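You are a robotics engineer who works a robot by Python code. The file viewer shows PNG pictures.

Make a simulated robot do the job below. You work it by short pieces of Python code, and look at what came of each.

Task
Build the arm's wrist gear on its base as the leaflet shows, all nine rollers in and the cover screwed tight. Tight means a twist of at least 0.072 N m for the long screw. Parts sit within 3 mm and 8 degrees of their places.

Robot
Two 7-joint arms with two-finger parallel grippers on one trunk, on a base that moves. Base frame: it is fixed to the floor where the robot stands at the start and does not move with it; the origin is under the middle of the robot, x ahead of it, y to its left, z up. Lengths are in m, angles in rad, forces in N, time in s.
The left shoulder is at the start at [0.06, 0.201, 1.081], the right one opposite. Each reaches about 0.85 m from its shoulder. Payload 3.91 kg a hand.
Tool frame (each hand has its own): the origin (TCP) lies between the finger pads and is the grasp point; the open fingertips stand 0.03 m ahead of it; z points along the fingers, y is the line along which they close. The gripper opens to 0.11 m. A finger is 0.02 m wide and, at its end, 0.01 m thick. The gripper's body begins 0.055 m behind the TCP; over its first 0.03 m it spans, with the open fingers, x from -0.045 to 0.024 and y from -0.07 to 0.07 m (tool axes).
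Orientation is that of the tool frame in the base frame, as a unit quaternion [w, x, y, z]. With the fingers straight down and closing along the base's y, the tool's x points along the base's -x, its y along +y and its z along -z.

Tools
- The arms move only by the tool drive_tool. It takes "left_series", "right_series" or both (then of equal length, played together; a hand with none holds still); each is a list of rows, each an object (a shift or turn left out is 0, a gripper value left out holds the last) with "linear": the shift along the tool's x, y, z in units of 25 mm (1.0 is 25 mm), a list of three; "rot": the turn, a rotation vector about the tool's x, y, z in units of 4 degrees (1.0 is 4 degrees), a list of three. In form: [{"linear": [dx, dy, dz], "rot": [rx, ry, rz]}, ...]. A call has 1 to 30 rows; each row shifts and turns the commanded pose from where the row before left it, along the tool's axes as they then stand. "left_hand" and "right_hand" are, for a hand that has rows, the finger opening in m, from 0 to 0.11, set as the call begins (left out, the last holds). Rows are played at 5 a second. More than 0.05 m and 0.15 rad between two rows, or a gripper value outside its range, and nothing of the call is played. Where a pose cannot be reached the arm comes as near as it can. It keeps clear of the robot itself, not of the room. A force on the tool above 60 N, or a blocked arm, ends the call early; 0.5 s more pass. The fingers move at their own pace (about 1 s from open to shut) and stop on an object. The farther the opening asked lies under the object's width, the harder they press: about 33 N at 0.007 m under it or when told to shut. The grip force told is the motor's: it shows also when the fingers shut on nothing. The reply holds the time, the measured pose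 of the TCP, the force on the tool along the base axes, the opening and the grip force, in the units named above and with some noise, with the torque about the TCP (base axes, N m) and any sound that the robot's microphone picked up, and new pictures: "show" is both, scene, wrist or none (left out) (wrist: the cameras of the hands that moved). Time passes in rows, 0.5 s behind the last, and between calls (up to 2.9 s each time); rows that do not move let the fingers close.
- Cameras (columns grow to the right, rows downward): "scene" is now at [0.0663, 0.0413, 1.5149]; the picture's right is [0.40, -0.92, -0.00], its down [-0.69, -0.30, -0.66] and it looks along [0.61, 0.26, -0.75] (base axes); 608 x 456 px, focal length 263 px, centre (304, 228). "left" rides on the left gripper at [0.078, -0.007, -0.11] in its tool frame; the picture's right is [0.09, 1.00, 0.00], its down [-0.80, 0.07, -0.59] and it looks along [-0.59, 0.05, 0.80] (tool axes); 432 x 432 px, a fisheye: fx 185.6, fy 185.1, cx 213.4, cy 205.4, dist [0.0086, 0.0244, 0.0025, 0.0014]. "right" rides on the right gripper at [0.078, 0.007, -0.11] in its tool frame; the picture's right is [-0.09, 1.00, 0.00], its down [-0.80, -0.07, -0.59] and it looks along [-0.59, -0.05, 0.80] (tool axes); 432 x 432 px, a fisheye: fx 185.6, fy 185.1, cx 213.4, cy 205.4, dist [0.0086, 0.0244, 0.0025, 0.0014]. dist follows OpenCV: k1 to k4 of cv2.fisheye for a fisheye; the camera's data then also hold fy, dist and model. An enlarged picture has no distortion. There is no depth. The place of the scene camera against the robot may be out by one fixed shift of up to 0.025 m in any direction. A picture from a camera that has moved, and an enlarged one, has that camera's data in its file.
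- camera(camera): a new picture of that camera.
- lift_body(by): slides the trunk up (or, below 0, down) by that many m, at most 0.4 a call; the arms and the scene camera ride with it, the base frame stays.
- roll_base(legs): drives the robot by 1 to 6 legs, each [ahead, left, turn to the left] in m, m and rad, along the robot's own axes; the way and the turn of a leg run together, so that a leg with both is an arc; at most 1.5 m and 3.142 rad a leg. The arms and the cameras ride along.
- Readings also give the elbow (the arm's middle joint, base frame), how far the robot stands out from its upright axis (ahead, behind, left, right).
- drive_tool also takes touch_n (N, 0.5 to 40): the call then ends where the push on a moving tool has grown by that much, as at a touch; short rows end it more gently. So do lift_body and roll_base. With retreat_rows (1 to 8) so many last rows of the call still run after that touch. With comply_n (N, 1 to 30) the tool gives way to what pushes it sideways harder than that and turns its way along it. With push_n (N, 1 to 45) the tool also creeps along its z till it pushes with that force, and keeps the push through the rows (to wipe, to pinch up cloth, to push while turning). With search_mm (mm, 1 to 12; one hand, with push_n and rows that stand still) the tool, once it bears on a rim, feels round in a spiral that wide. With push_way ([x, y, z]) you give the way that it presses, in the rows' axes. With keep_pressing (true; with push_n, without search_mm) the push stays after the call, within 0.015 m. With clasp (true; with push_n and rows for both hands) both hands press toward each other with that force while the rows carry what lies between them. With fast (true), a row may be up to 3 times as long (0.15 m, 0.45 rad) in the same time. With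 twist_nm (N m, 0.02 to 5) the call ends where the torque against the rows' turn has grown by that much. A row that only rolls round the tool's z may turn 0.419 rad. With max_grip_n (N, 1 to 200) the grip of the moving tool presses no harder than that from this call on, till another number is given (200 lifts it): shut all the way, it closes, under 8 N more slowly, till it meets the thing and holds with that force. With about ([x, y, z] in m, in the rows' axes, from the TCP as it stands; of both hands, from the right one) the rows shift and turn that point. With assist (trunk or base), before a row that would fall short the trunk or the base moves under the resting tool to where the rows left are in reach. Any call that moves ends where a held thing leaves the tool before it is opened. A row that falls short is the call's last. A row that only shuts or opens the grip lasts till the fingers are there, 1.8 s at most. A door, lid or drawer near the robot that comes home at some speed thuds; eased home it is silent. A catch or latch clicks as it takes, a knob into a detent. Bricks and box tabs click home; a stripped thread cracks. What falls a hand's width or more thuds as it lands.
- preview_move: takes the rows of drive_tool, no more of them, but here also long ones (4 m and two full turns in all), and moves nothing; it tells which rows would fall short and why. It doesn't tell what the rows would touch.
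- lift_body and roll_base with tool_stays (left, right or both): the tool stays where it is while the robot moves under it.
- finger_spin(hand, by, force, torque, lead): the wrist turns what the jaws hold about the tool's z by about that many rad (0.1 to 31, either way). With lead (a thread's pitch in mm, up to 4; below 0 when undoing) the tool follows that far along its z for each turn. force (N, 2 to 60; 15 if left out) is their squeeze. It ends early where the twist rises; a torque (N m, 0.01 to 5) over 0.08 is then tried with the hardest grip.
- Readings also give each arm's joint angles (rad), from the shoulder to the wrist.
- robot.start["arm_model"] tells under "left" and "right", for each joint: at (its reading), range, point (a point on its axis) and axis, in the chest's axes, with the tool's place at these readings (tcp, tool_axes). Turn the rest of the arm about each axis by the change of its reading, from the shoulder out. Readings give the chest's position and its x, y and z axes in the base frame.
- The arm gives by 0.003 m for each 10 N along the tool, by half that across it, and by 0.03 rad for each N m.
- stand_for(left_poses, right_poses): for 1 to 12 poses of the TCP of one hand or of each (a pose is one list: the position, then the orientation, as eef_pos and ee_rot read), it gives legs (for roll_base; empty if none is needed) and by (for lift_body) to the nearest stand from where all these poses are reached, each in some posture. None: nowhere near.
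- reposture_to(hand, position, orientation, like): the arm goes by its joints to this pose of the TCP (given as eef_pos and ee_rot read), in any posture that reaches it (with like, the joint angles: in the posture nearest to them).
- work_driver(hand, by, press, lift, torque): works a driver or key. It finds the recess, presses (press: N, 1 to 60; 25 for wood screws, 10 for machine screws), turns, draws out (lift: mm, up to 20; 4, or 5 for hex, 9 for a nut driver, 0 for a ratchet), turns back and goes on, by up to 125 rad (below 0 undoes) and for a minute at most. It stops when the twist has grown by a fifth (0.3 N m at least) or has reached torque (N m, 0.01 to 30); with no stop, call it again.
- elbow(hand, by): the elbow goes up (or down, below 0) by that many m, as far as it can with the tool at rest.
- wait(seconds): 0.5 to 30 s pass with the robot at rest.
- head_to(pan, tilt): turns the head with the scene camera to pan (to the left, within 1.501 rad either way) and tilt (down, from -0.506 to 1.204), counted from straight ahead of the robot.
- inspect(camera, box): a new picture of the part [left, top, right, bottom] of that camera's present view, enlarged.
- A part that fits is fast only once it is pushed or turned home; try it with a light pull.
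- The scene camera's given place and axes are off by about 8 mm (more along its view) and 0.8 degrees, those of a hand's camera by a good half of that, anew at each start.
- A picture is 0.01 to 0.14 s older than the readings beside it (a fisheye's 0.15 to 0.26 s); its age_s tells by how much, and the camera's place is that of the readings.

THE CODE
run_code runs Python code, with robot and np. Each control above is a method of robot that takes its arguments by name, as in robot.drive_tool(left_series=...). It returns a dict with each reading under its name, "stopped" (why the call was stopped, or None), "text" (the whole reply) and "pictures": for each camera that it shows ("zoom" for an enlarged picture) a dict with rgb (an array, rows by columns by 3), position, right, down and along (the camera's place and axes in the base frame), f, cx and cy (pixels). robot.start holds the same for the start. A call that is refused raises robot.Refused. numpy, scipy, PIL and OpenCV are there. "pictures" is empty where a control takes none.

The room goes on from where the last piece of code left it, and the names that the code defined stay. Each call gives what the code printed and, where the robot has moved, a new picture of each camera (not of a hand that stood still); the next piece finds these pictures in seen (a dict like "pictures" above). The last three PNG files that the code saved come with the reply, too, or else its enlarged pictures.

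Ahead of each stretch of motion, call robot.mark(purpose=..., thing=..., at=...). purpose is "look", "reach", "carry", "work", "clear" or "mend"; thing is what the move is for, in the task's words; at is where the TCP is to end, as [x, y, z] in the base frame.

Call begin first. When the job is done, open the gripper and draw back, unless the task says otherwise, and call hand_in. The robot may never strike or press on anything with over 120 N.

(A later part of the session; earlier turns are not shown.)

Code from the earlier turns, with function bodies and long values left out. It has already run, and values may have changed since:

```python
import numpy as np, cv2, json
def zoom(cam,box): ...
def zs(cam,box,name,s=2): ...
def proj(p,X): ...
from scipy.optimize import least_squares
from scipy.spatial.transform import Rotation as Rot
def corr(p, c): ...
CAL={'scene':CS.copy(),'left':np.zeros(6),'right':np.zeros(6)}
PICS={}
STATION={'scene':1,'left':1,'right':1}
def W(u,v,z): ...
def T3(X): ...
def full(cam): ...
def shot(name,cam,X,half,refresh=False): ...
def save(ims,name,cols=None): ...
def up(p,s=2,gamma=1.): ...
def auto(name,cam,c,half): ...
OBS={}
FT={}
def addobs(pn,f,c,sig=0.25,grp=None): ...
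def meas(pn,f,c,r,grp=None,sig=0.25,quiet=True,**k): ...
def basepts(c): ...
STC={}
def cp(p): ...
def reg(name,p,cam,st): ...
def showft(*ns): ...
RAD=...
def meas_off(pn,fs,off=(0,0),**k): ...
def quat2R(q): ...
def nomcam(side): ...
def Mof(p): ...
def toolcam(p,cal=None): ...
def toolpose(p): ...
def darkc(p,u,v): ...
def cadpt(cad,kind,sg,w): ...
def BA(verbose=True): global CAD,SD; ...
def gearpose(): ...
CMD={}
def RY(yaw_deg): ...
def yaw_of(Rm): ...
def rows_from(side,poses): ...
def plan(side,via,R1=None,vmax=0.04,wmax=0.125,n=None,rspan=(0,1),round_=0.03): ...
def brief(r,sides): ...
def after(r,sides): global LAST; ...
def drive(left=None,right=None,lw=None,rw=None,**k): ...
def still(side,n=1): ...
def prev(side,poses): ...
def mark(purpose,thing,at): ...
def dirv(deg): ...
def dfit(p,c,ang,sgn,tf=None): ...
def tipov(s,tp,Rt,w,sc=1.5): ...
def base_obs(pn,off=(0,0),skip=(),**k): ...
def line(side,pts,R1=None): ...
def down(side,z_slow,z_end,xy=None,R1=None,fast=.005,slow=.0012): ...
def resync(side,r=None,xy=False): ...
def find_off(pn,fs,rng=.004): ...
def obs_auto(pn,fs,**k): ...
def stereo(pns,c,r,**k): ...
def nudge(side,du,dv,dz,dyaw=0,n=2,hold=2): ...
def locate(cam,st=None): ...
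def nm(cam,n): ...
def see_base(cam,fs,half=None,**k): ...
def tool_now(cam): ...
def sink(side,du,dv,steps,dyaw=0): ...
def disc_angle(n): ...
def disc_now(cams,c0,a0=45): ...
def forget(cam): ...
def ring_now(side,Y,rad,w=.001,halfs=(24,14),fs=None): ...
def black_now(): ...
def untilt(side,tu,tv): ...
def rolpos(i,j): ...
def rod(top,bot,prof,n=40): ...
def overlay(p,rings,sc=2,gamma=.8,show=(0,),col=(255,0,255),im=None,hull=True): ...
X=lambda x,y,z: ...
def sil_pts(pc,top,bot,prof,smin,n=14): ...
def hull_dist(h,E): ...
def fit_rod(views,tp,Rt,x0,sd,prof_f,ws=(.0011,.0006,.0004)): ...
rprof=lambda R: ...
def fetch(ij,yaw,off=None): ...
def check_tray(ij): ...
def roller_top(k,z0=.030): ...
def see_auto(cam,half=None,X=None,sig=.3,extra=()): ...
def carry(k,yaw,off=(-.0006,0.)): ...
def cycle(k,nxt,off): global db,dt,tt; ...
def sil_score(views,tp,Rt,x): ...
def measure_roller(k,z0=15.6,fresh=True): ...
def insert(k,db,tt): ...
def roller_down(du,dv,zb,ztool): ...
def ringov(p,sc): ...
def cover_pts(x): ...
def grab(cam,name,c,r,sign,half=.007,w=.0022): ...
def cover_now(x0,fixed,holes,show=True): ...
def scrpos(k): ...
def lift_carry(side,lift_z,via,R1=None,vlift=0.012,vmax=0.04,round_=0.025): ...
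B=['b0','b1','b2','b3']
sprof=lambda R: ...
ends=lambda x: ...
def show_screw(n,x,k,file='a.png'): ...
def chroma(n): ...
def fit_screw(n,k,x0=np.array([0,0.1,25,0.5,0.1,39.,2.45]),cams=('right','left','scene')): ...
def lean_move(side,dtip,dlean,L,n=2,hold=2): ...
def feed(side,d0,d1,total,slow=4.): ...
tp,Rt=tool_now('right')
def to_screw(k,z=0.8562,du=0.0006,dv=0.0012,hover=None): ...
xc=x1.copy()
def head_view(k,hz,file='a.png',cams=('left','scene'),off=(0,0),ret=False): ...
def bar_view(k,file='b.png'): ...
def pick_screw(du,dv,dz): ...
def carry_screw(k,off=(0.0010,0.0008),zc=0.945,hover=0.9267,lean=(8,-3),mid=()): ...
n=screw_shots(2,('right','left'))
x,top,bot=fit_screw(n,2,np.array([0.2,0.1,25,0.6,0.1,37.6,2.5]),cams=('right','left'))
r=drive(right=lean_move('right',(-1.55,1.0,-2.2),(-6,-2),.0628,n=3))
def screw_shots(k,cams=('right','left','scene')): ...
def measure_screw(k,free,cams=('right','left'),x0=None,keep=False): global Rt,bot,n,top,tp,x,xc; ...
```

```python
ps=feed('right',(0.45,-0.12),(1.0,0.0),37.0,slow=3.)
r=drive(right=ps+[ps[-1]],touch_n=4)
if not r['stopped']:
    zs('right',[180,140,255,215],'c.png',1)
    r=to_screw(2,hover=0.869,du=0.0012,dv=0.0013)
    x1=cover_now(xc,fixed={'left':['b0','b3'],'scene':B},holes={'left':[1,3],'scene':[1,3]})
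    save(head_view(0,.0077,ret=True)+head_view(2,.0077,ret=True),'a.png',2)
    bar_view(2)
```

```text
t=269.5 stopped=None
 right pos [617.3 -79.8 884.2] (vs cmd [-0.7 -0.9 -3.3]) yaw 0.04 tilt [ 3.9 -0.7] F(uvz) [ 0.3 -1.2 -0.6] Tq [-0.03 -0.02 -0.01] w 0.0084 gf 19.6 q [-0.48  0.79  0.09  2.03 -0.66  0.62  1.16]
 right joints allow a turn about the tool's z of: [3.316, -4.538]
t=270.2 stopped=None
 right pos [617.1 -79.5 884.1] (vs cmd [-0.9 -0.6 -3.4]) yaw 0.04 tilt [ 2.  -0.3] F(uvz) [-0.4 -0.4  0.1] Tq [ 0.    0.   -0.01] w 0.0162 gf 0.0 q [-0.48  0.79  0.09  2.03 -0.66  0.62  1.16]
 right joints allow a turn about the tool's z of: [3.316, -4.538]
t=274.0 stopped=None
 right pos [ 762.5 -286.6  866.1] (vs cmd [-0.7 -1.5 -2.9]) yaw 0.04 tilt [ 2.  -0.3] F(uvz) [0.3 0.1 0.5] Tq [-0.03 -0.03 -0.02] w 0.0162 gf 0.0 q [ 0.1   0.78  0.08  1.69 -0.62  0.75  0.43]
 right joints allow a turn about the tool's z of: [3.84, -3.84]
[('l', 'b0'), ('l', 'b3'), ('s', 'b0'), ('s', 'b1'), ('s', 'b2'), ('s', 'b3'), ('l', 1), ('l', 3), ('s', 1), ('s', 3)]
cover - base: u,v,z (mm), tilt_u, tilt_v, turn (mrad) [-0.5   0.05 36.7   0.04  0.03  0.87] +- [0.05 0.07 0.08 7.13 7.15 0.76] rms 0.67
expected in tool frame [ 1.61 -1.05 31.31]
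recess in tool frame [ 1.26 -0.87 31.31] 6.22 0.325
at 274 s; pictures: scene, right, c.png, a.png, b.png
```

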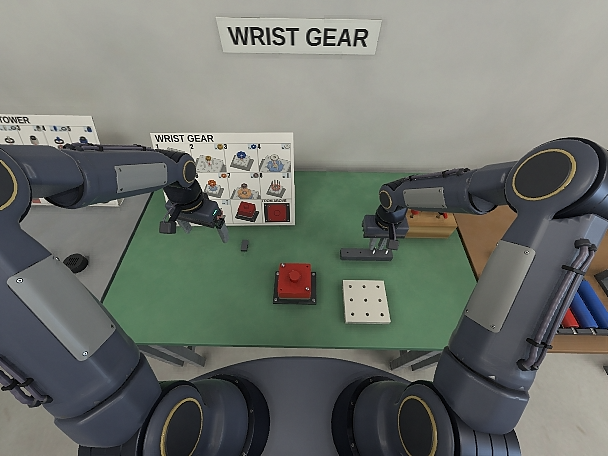

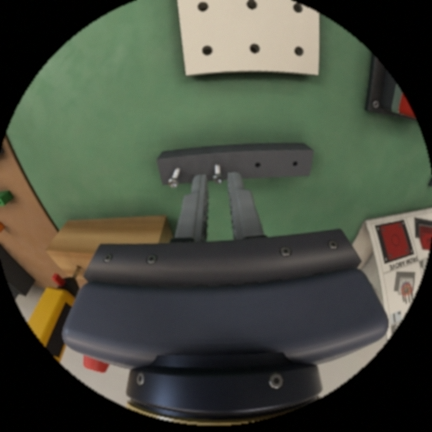

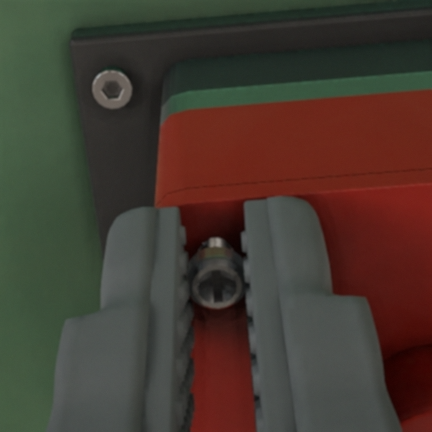

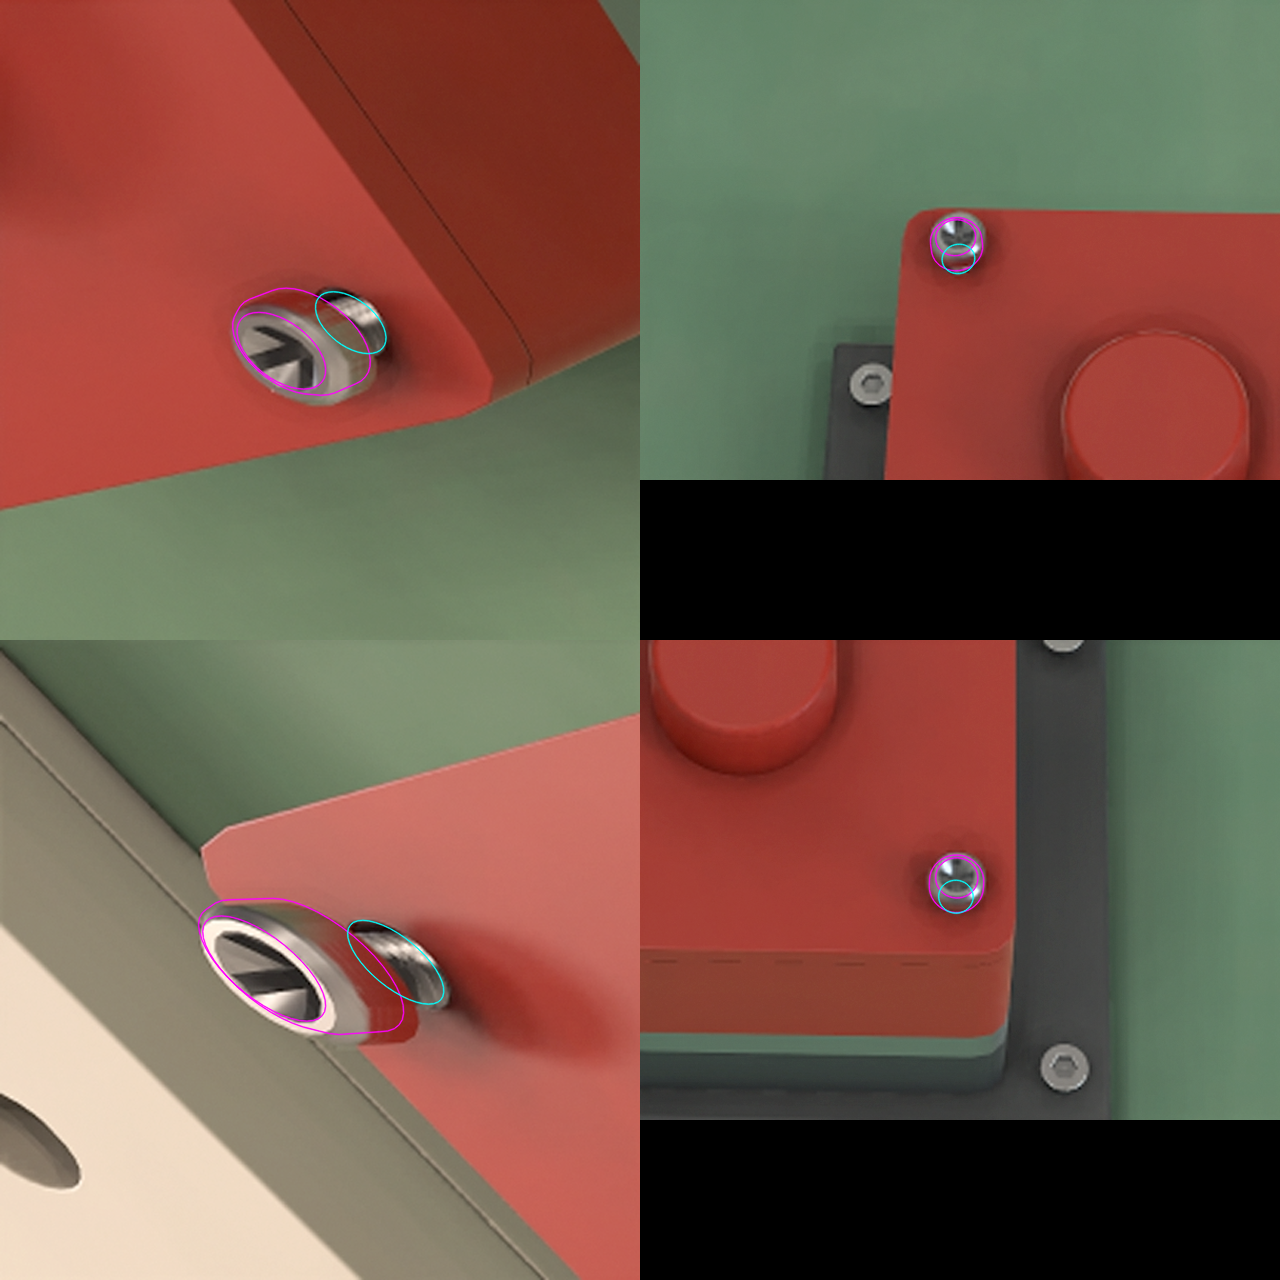

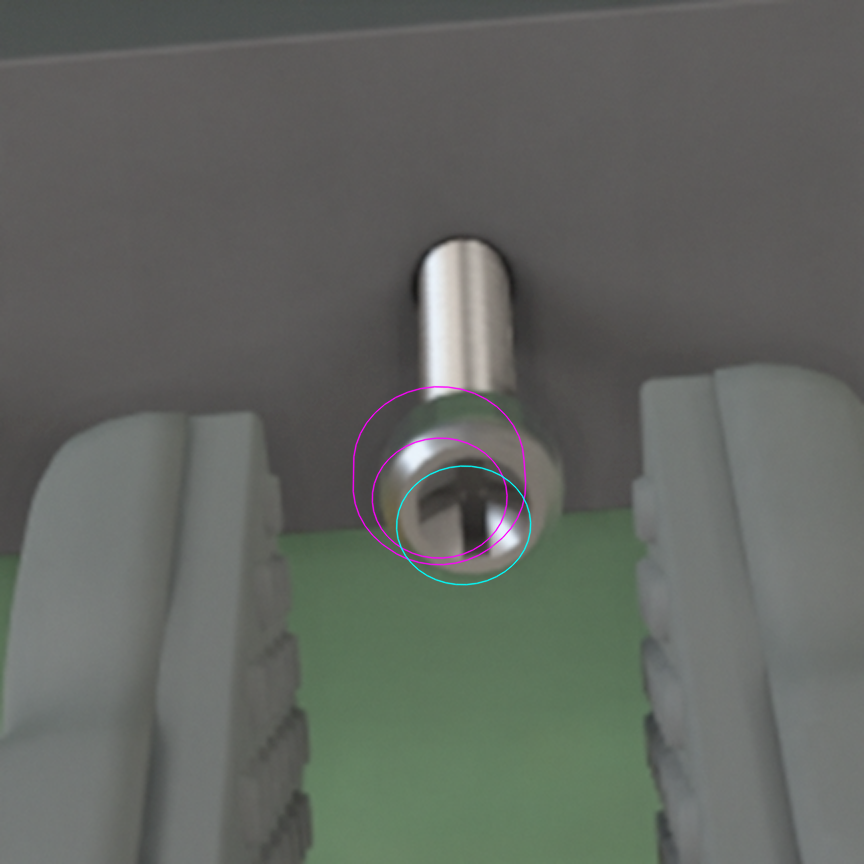

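```python
r=pick_screw(-0.4,0.4,-12.7)
if .007<r['right_grip_width']<.009:
    r=carry_screw(1,off=(0.0005,0.0013),hover=0.9262,lean=(2,-2),zc=0.94)
    measure_screw(1,[3],keep=True)
```

```text
t=274.8 stopped=None
 right pos [ 761.7 -284.8  852.7] (vs cmd [-1.1 -0.1 -3.6]) yaw 0.04 tilt [ 2.  -0.3] F(uvz) [-0.4  0.8  0.1] Tq [ 0.01 -0.01  0.  ] w 0.0162 gf 0.0 q [ 0.1   0.81  0.07  1.69 -0.63  0.72  0.44]
 right joints allow a turn about the tool's z of: [3.84, -3.84]
t=275.9 stopped=None
 right pos [ 760.9 -283.3  854. ] (vs cmd [-1.9  1.4 -2.3]) yaw 0.04 tilt [10.2  0.3] F(uvz) [-0.2  0.2 -1.3] Tq [-0.03 -0.01  0.04] w 0.0080 gf 21.5 q [ 0.1   0.8   0.06  1.7  -0.63  0.71  0.45]
 right joints allow a turn about the tool's z of: [3.84, -3.84]
15 every row is in reach
t=279.0 stopped=None
 right pos [683.8 -80.3 925.1] (vs cmd [-2.8 -0.7 -1.1]) yaw 0.04 tilt [ 9.9 -1.7] F(uvz) [ 0.1  0.5 -0.9] Tq [0.01 0.03 0.01] w 0.0080 gf 21.3 q [-0.39  0.77  0.15  1.81 -0.58  0.83  0.96]
 right joints allow a turn about the tool's z of: [3.316, -4.363]
[('l', 'b0'), ('l', 'b3'), ('r', 'b1'), ('r', 'b2'), ('s', 'b0'), ('s', 'b1'), ('s', 'b2'), ('s', 'b3'), ('l', 3), ('r', 3), ('s', 3)]
cover - base: u,v,z (mm), tilt_u, tilt_v, turn (mrad) [-0.54 -0.07 36.75 -0.    0.   -0.64] +- [ 1027.39  1022.71     0.5     10.      10.   29721.63] rms 0.47
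tool [684.28 -80.27 925.69] cmd [686.59 -79.56 926.2 ] [    8.8    -1.4 -1000. ]
x [ 0.66 -0.23 25.    0.75 -1.87 39.03  2.5 ] tip-hole [-2.13 -1.24  4.65] top-hole [-2.39  0.45 43.67] lean mrad [  6.6 -43.3] thread-hole [  0.37   0.02 -36.8 ]
at 279 s; pictures: scene, right, a.png
```

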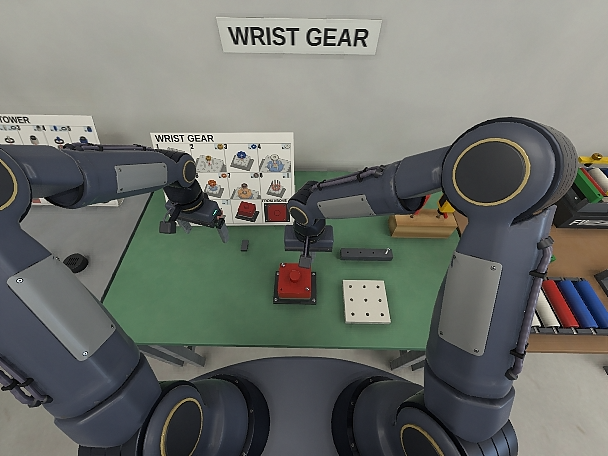

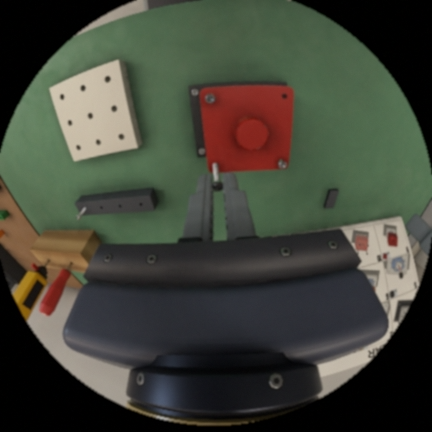

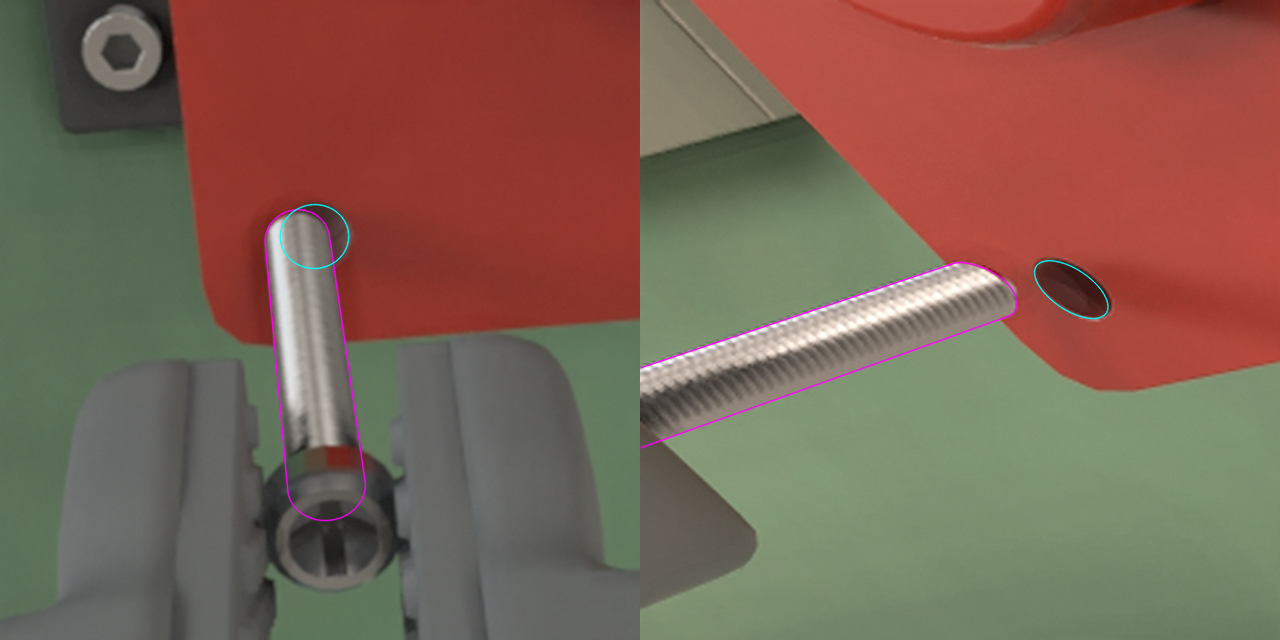

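```python
r=drive(right=lean_move('right',(1.8,1.3,-1.8),(-5,41),.064,n=3))
measure_screw(1,[3],x0=x,keep=True)
```

```text
t=280.2 stopped=None
 right pos [687.1 -81.4 923.4] (vs cmd [-1.6 -0.6 -1. ]) yaw -0.06 tilt [ 7.5 43.3] F(uvz) [-0.2 -0.2 -0.1] Tq [ 0.01  0.03 -0.02] w 0.0080 gf 21.0 q [-0.35  0.77  0.16  1.81 -0.56  0.79  0.92]
 right joints allow a turn about the tool's z of: [3.316, -4.363]
[('l', 'b0'), ('l', 'b3'), ('r', 'b1'), ('r', 'b2'), ('s', 'b0'), ('s', 'b1'), ('s', 'b2'), ('s', 'b3'), ('l', 3), ('r', 3), ('s', 3)]
cover - base: u,v,z (mm), tilt_u, tilt_v, turn (mrad) [-0.57 -0.1  36.75  0.   -0.   -1.9 ] +- [  4055.53   4026.43      0.5      10.       10.   117168.98] rms 0.47
tool [687.99 -80.86 922.31] cmd [688.71 -80.88 924.35] [   6.9   44.1 -999. ]
x [ 0.49 -0.2  25.    0.55 -1.88 39.2   2.51] tip-hole [1.67 1.08 1.07] top-hole [ 1.45  1.03 40.31] lean mrad [5.4 1.3] thread-hole [  0.37   0.02 -36.8 ]
at 280 s; pictures: scene, right, a.png
```

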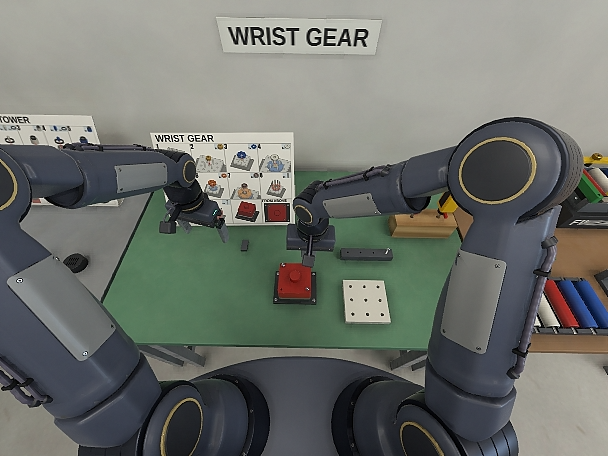

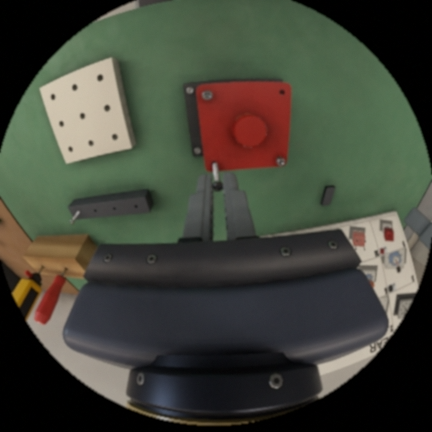

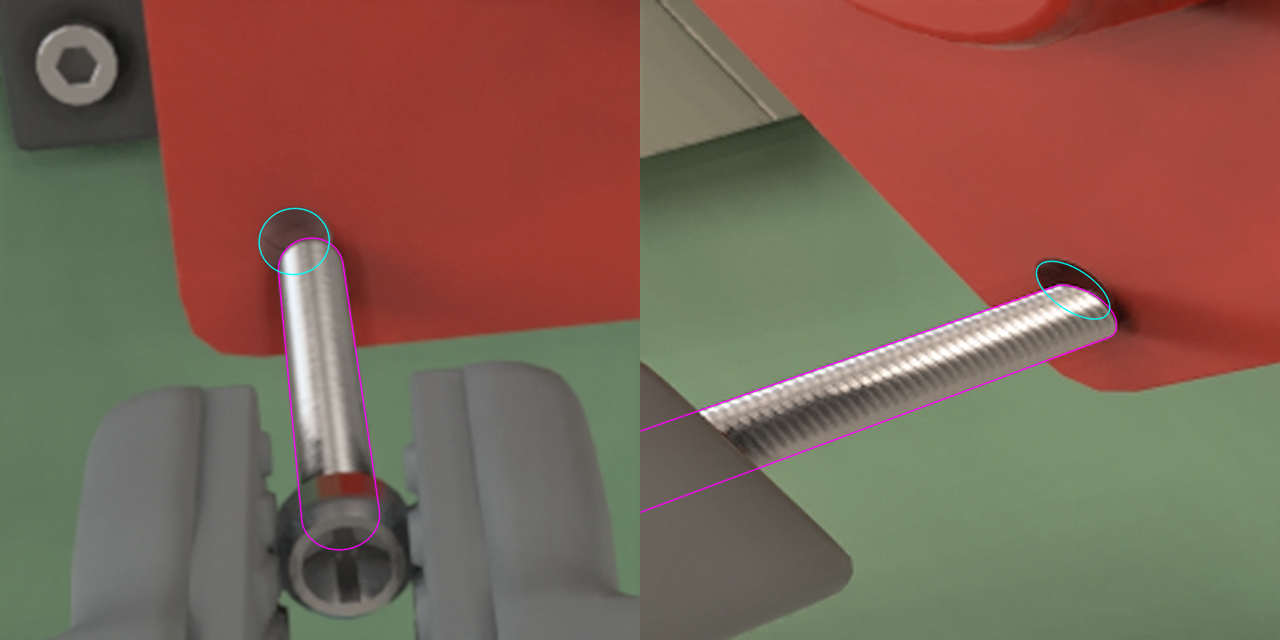

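```python
r=drive(right=nudge('right',-.0012,-.0005,0,n=1,hold=2))
measure_screw(1,[3],x0=x,keep=True)
```

```text
t=280.9 stopped=None
 right pos [685.8 -80.3 921.3] (vs cmd [-1.7  1.  -3.1]) yaw -0.06 tilt [ 7.5 43.3] F(uvz) [ 0.1 -0.3 -0.6] Tq [ 0.01  0.05 -0.02] w 0.0080 gf 20.8 q [-0.35  0.77  0.16  1.82 -0.56  0.78  0.93]
 right joints allow a turn about the tool's z of: [3.316, -4.363]
[('l', 'b0'), ('l', 'b3'), ('r', 'b1'), ('r', 'b2'), ('s', 'b0'), ('s', 'b1'), ('s', 'b2'), ('s', 'b3'), ('l', 3), ('r', 3), ('s', 3)]
cover - base: u,v,z (mm), tilt_u, tilt_v, turn (mrad) [-0.49 -0.04 36.74 -0.    0.    0.67] +- [  3520.99   3513.43      0.5      10.       10.   101978.42] rms 0.49
tool [686.82 -81.69 921.82] cmd [687.51 -81.38 924.35] [   8.    42.  -999.1]
x [ 0.51 -0.18 25.    0.57 -1.89 39.2   2.51] tip-hole [0.54 0.1  0.57] top-hole [ 0.29  0.16 39.81] lean mrad [ 6.4 -1.4] thread-hole [  0.37   0.02 -36.8 ]
at 281 s; pictures: scene, a.png
```

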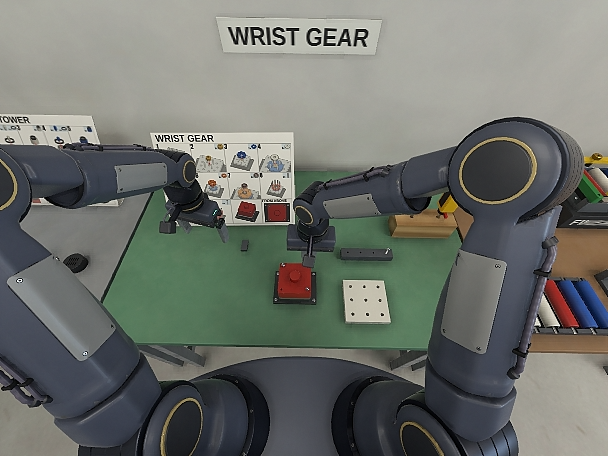

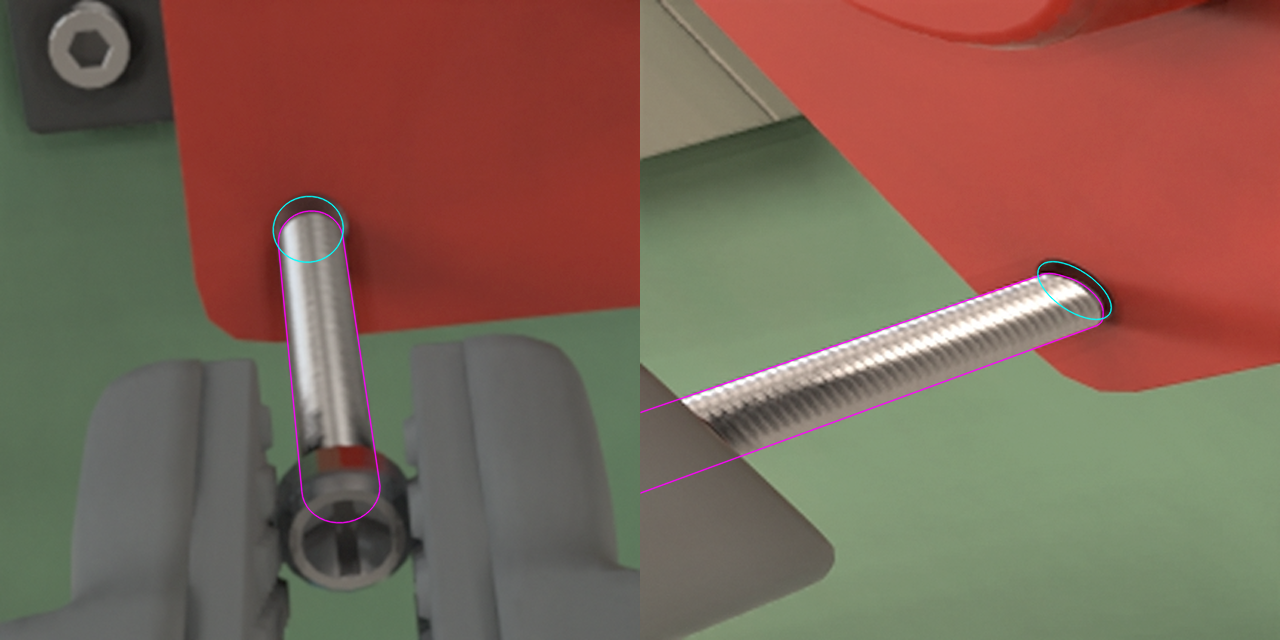

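```python
ps=feed('right',(-0.35,0.1),(0.0,0.1),36.7,slow=3.)
r=drive(right=ps+[ps[-1]],touch_n=4)
if not r['stopped']:
    zs('right',[180,140,255,215],'c.png',1)
    r=to_screw(3,hover=0.869,du=0.0010,dv=0.0013)
    x1=cover_now(xc,fixed={'left':['b0','b3'],'scene':B},holes={'left':[3],'scene':[3]})
    save(head_view(1,.0077,ret=True),'a.png',2)
    bar_view(3)
```

```text
t=283.7 stopped=None
 right pos [686.3 -81.  884.3] (vs cmd [-1.2  0.2 -3.4]) yaw 0.05 tilt [ 3.2 42.1] F(uvz) [-0.  -0.1  1.1] Tq [-0.01  0.03 -0.01] w 0.0080 gf 21.6 q [-0.34  0.85  0.14  1.82 -0.62  0.7   0.97]
 right joints allow a turn about the tool's z of: [3.316, -4.363]
t=284.5 stopped=None
 right pos [686.1 -81.  884.1] (vs cmd [-1.4  0.3 -3.6]) yaw 0.05 tilt [ 3.2 42.1] F(uvz) [ 0.4 -0.   0.1] Tq [ 0.04 -0.01  0.02] w 0.0159 gf 0.0 q [-0.34  0.85  0.14  1.82 -0.62  0.7   0.97]
 right joints allow a turn about the tool's z of: [3.316, -4.363]
t=287.6 stopped=None
 right pos [ 761.6 -326.1  864.4] (vs cmd [-1.4 -1.  -4.6]) yaw -0.43 tilt [1.7 9.8] F(uvz) [ 0.2 -0.2  0. ] Tq [-0.02 -0.02 -0.03] w 0.0159 gf 0.1 q [ 0.21  0.76  0.1   1.68 -0.61  0.76  0.34]
 right joints allow a turn about the tool's z of: [3.84, -3.665]
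[('l', 'b0'), ('l', 'b3'), ('s', 'b0'), ('s', 'b1'), ('s', 'b2'), ('s', 'b3'), ('l', 3), ('s', 3)]
cover - base: u,v,z (mm), tilt_u, tilt_v, turn (mrad) [-0.56 -0.16 36.7   0.   -0.   -2.02] +- [  8064.45   8004.46      0.53     10.       10.   232949.05] rms 0.5
expected in tool frame [ 1.7   0.18 30.99]
recess in tool frame [ 2.2  -0.26 30.98] 5.7 0.292
at 288 s; pictures: scene, right, c.png, a.png, b.png
```

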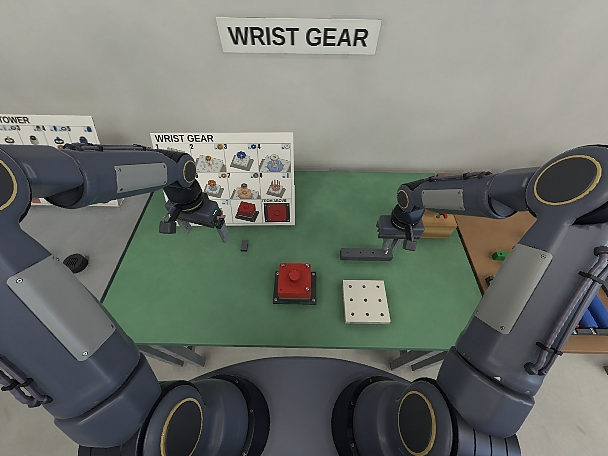

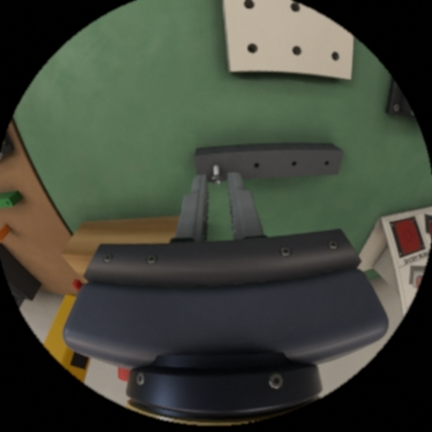

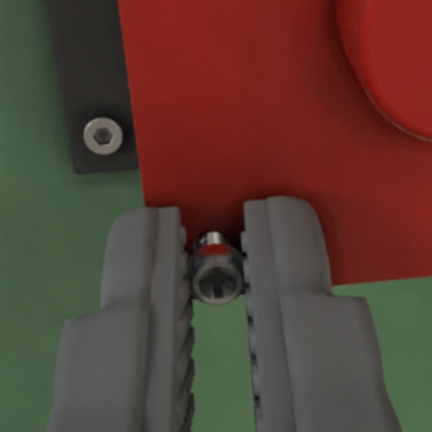

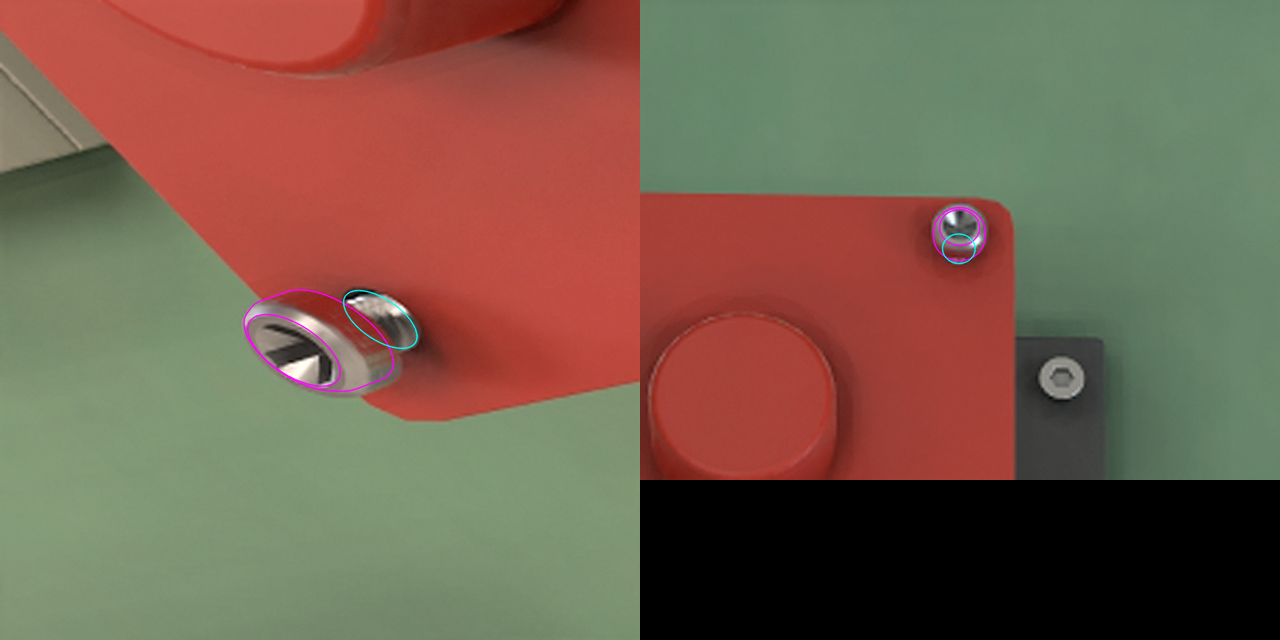

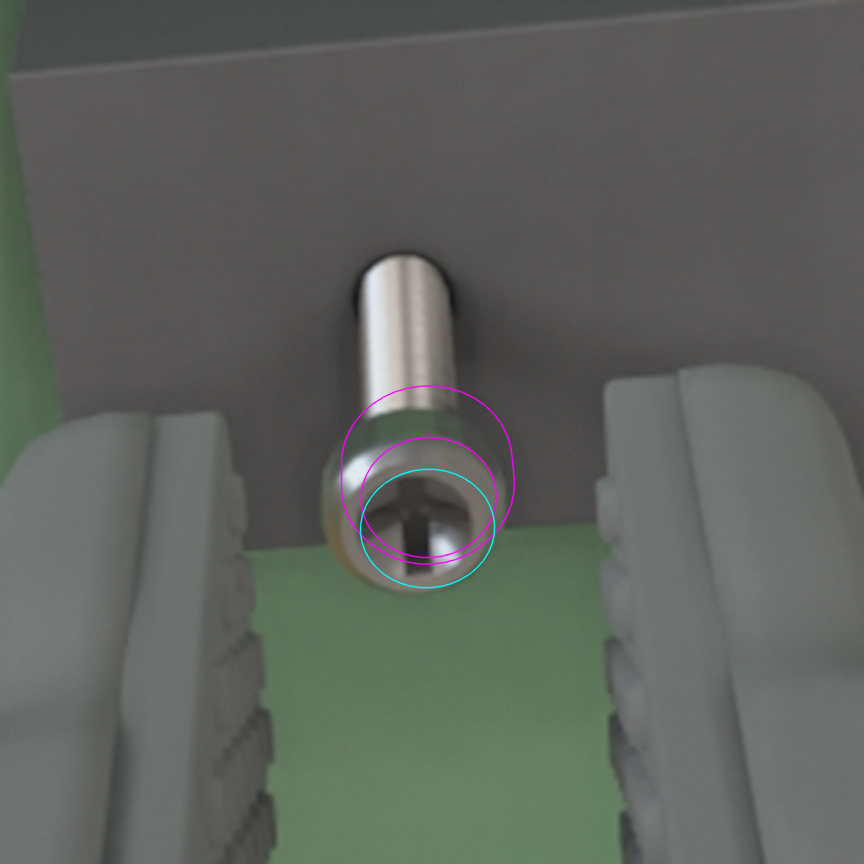

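```python
r=pick_screw(0.0,-0.5,-12.0)
if .007<r['right_grip_width']<.009:
    r=carry_screw(3,off=(0.0004,0.0012),hover=0.9267,lean=(0,0),zc=0.956)
    measure_screw(3,[],keep=True) if False else None
    def loc_cams():
        for cam in ('left','right','scene'):
            got=[]
            for f in (['b0','b3'] if cam=='left' else B):
                g=grab(cam,f,FT[f],RAD[f],-1)
                if g: OBS[(g[0],f)]=(g[1],.3*PICS[g[0]]['f']/1000); got.append(f)
            print(cam,got)
    print([k for k in list(OBS)[-2:]],OBS[list(OBS)[-1]])
    zs('right',[170,110,265,205],'a.png',2); zs('left',[30,100,100,170],'b.png',2)
```

```text
t=288.4 stopped=None
 right pos [ 762.1 -326.1  852.9] (vs cmd [-0.9 -0.5 -4.1]) yaw -0.43 tilt [1.4 7.9] F(uvz) [ 1.1 -0.2  0.5] Tq [-0.02  0.01  0.02] w 0.0159 gf 0.0 q [ 0.21  0.78  0.09  1.68 -0.62  0.73  0.34]
 right joints allow a turn about the tool's z of: [3.84, -3.665]
t=289.6 stopped=None
 right pos [ 761.7 -326.1  852.9] (vs cmd [-1.3 -0.5 -4.1]) yaw -0.07 tilt [ 5.6 -3. ] F(uvz) [-0.6 -0.5  2.8] Tq [ 0.03 -0.01 -0.01] w 0.0081 gf 21.5 q [ 0.2   0.78  0.08  1.68 -0.63  0.73  0.35]
 right joints allow a turn about the tool's z of: [3.84, -3.665]
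19 every row is in reach
t=293.5 stopped=None
 right pos [616.7 -11.4 922.8] (vs cmd [-1.  -0.6 -3.9]) yaw -0.20 tilt [5.  5.2] F(uvz) [-0.1  0.3  0.4] Tq [0.01 0.01 0.  ] w 0.0081 gf 20.5 q [-0.56  0.82  0.22  1.87 -0.6   0.8   1.23]
 right joints allow a turn about the tool's z of: [3.142, -4.712]
[('R100_base', 'c2'), ('R100_base', 'c3')] (array([300.71118999, 148.35738   ]), 0.35)
at 294 s; pictures: scene, right, a.png, b.png
```

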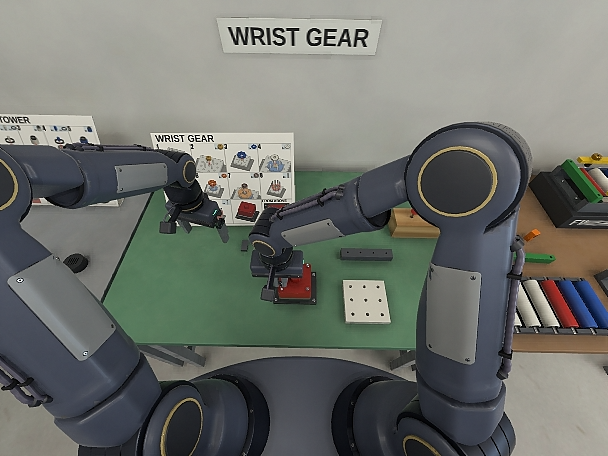

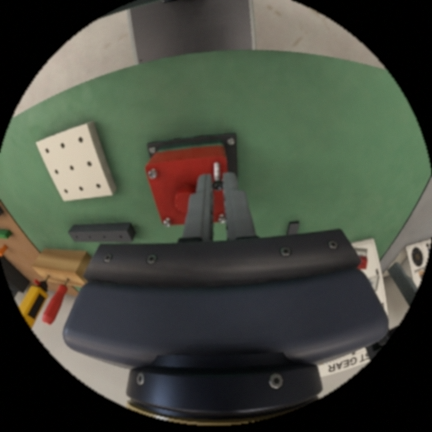

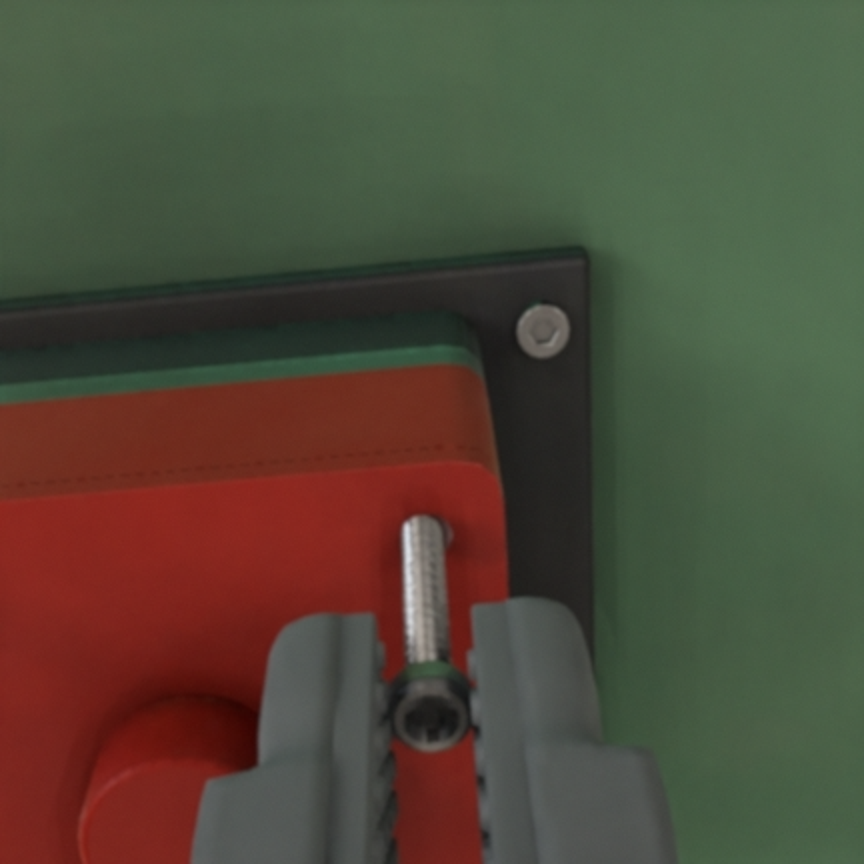

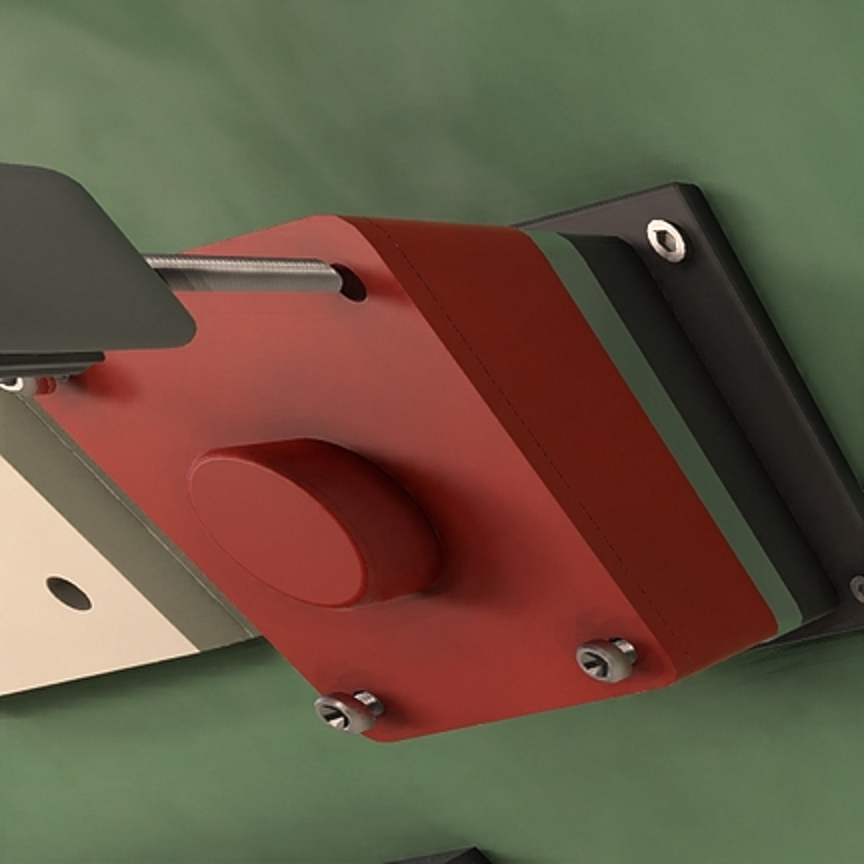

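```python
def loc(cam,fs):
    ob=[]
    for f in fs:
        g=grab(cam,f,FT[f],RAD[f],-1 if f[0]=='b' else 1)
        if g: ob.append((g[0],g[1],f))
    if not ob: print(cam,'nothing'); return
    base={o[0]:corr(PICS[o[0]],CAL[cam]) for o in ob}
    def fn(x):
        r=[]
        for n_,px,t in ob:
            q=corr(base[n_],x*1e-3); X=W(*FT[t]); k=q['f']/np.linalg.norm(X-q['position']); r+=list((proj(q,X)-px)/k*1e3/(.04 if cam=='left' else .07))
        return np.r_[r,x[:3]/(.5 if cam=='scene' else 1.2),x[3:]/(.6 if cam=='scene' else 2.)]
    s=least_squares(fn,np.zeros(6),loss='soft_l1',f_scale=2); STC[(cam,STATION[cam])]=s.x*1e-3
    print(cam,[o[2] for o in ob],s.x.round(2),'rms',np.sqrt(np.mean(s.fun[:-6]**2)).round(2))
def measure_screw2(k,x0):
    global tp,Rt,n,x,top,bot
    loc('left',['b0','b3']); loc('right',B); loc('scene',B)
    tp,Rt=tool_now('right'); print('tool',(T3(tp)*1e3).round(2),'cmd',(T3(CMD['right'][0])*1e3).round(2),(T3(Rt[:,2])*1e3).round(1))
    n=screw_shots(k,('right','left')); x,top,bot=fit_screw(n,k,x0,cams=('right','left'))
measure_screw2(3,np.array([0.5,0.,25,0.8,-0.3,38.2,2.5]))
PICS['drvA']=dict(zoom('right',[15,245,95,325]),cam='right',st=STATION['right']); save(up(PICS['drvA'],2),'b.png')
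```

```text
left ['b0', 'b3'] [ 0.11  1.04 -0.14  0.85  1.03 -2.74] rms 0.14
right ['b2', 'b3'] [-0.83 -0.47 -1.57  0.6  -0.89  0.18] rms 0.08
scene ['b1', 'b2', 'b3'] [ 0.02 -0.08  0.15 -0.03  0.03  0.15] rms 0.54
tool [616.25 -12.77 924.22] cmd [617.71 -10.73 926.7 ] [    5.9     3.6 -1000. ]
x [ 0.66  0.01 25.    0.64 -0.36 40.59  2.48] tip-hole [-1.31 -0.96  1.61] top-hole [-1.57 -0.74 42.2 ] lean mrad [ 6.3 -5.4] thread-hole [  0.5   -0.02 -36.8 ]
at 294 s; pictures: a.png, b.png
```

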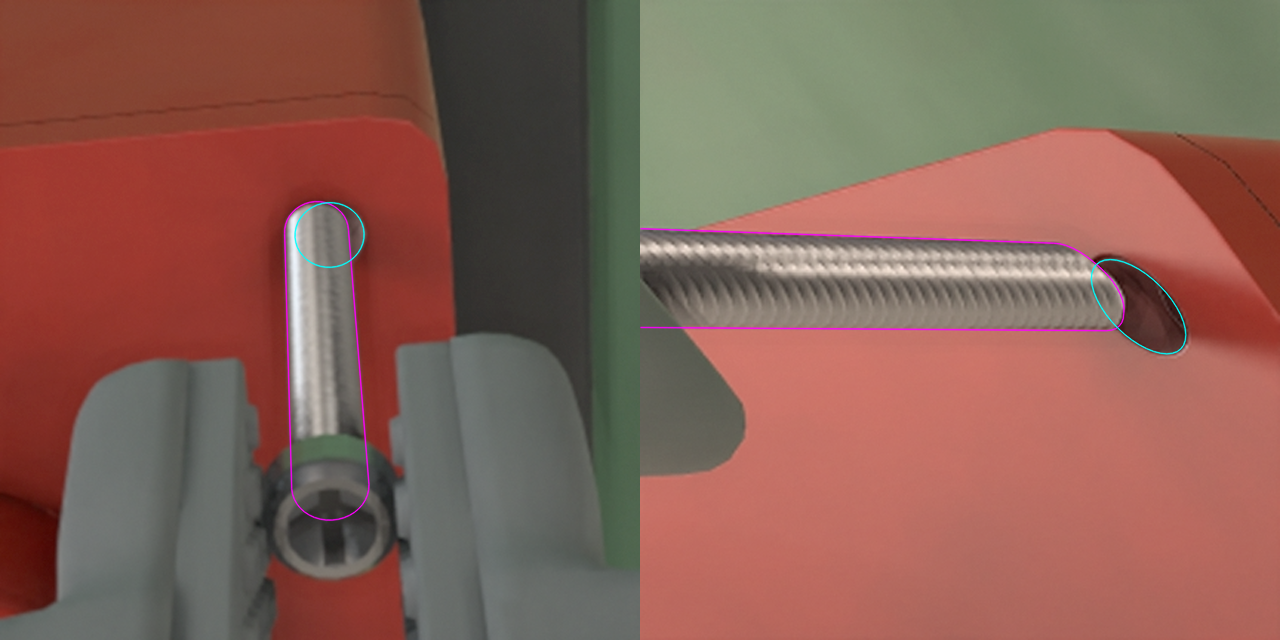

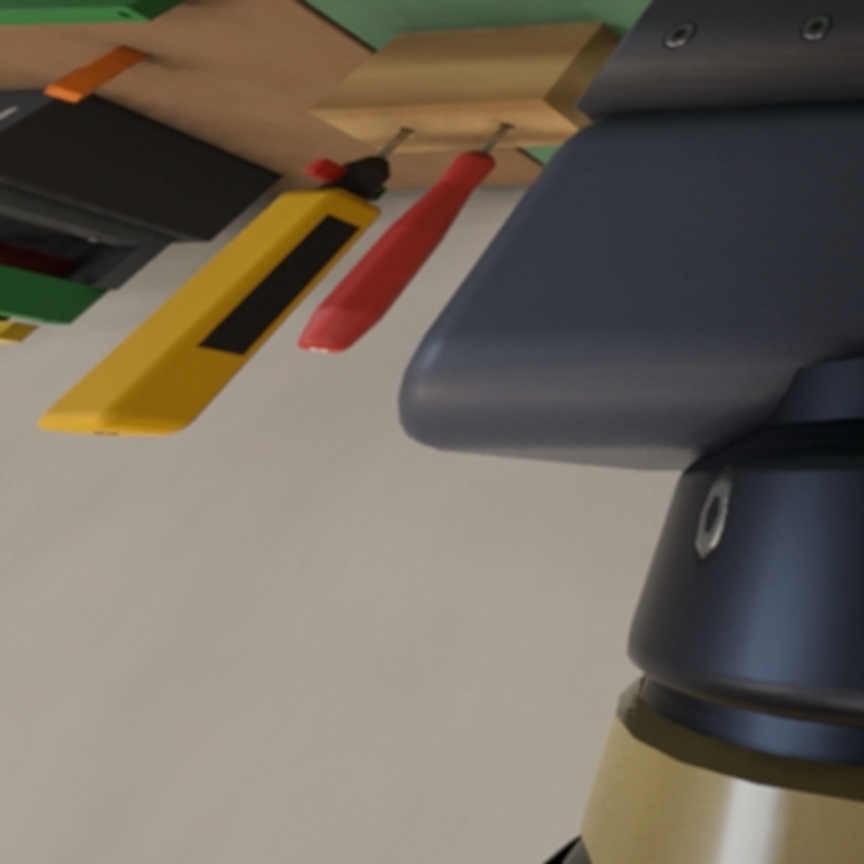

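```python
r=drive(right=nudge('right',.0010,.0006,-.0003,n=1,hold=2))
measure_screw2(3,x)
```

```text
t=294.2 stopped=None
 right pos [617.6 -10.5 923.1] (vs cmd [-1.1 -0.4 -3.3]) yaw -0.20 tilt [5.  5.2] F(uvz) [ 0.4 -0.   0.6] Tq [-0.05  0.01 -0.02] w 0.0081 gf 21.5 q [-0.56  0.82  0.22  1.86 -0.6   0.8   1.23]
 right joints allow a turn about the tool's z of: [3.142, -4.712]
left ['b0', 'b3'] [ 0.1   0.99 -0.29  0.93  0.94 -2.71] rms 0.14
right ['b2', 'b3'] [-0.92 -1.37  0.14  0.75 -0.38 -0.45] rms 0.06
scene ['b1', 'b2', 'b3'] [ 0.01 -0.1   0.17  0.    0.    0.13] rms 0.53
tool [617.89 -11.56 923.74] cmd [618.71 -10.13 926.4 ] [    7.7     4.9 -1000. ]
x [ 0.57 -0.04 25.    0.61 -0.31 40.61  2.48] tip-hole [0.48 0.38 1.11] top-hole [ 0.2   0.45 41.72] lean mrad [ 6.7 -1.9] thread-hole [  0.5   -0.02 -36.8 ]
at 294 s; pictures: scene, a.png
```

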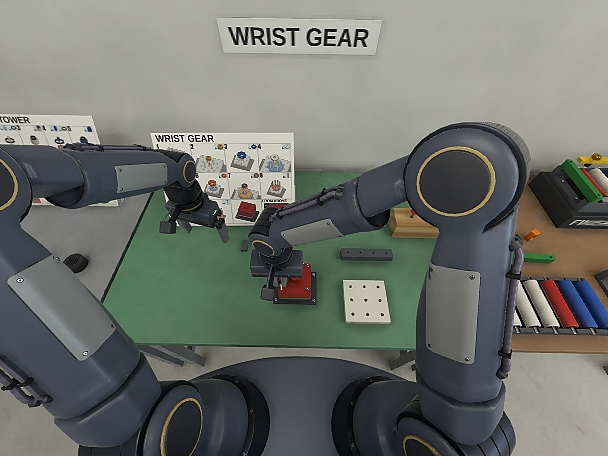

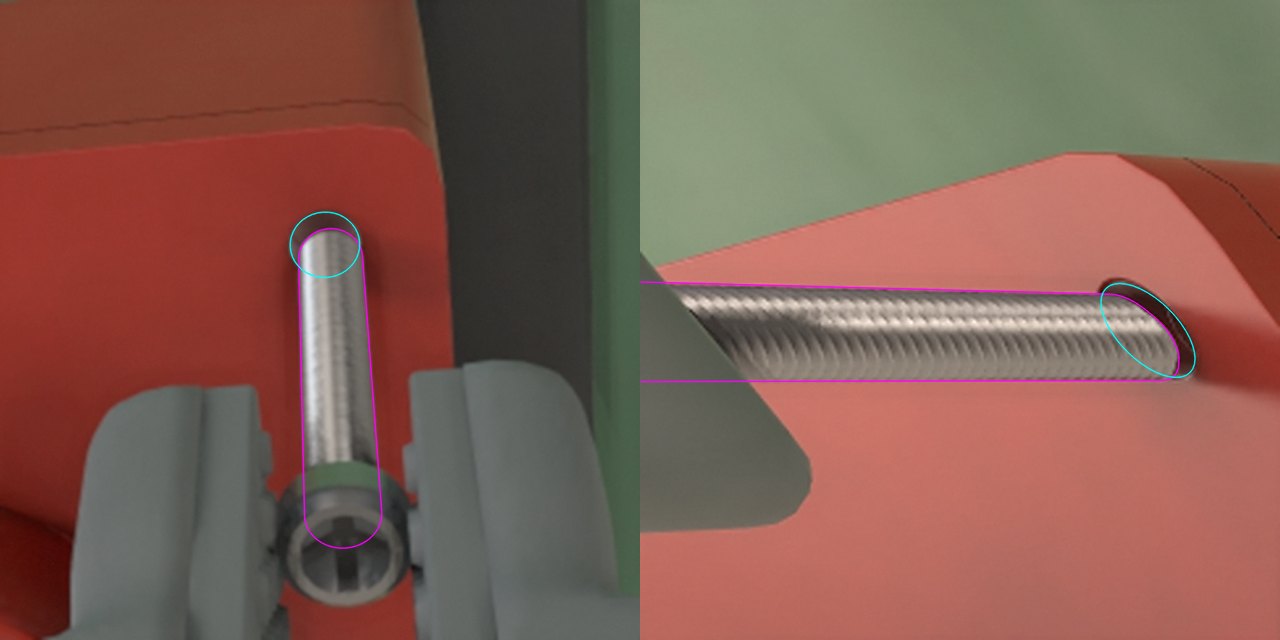

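```python
ps=feed('right',(-0.3,-0.2),(0.0,-0.2),37.4,slow=3.)
r=drive(right=ps+[ps[-1]]*2,touch_n=4)
zs('right',[180,140,255,215],'c.png',1)
loc('right',B)
PICS['drvB']=dict(zoom('right',[15,245,95,325]),cam='right',st=STATION['right']); save(up(PICS['drvB'],2),'b.png')
PICS['drvS']=dict(zoom('scene',[380,170,480,245]),cam='scene',st=STATION['scene']); save(up(PICS['drvS'],2),'a.png')
print([k for k in PICS if 'drv' in k.lower() or 'driv' in k.lower() or 'tool' in k.lower()])
```

```text
t=297.2 stopped=None
 right pos [617.2 -10.7 885.7] (vs cmd [-1.6 -0.4 -3.3]) yaw -0.20 tilt [5.  5.2] F(uvz) [ 1.  -0.5  0.9] Tq [0.02 0.05 0.01] w 0.0081 gf 21.1 q [-0.57  0.9   0.16  1.87 -0.64  0.7   1.26]
 right joints allow a turn about the tool's z of: [3.142, -4.712]
right ['b2', 'b3'] [-0.81  0.06 -0.76  0.1  -0.8   0.5 ] rms 0.08
['drvA', 'drvB', 'drvS']
at 297 s; pictures: scene, right, c.png, b.png, a.png
```

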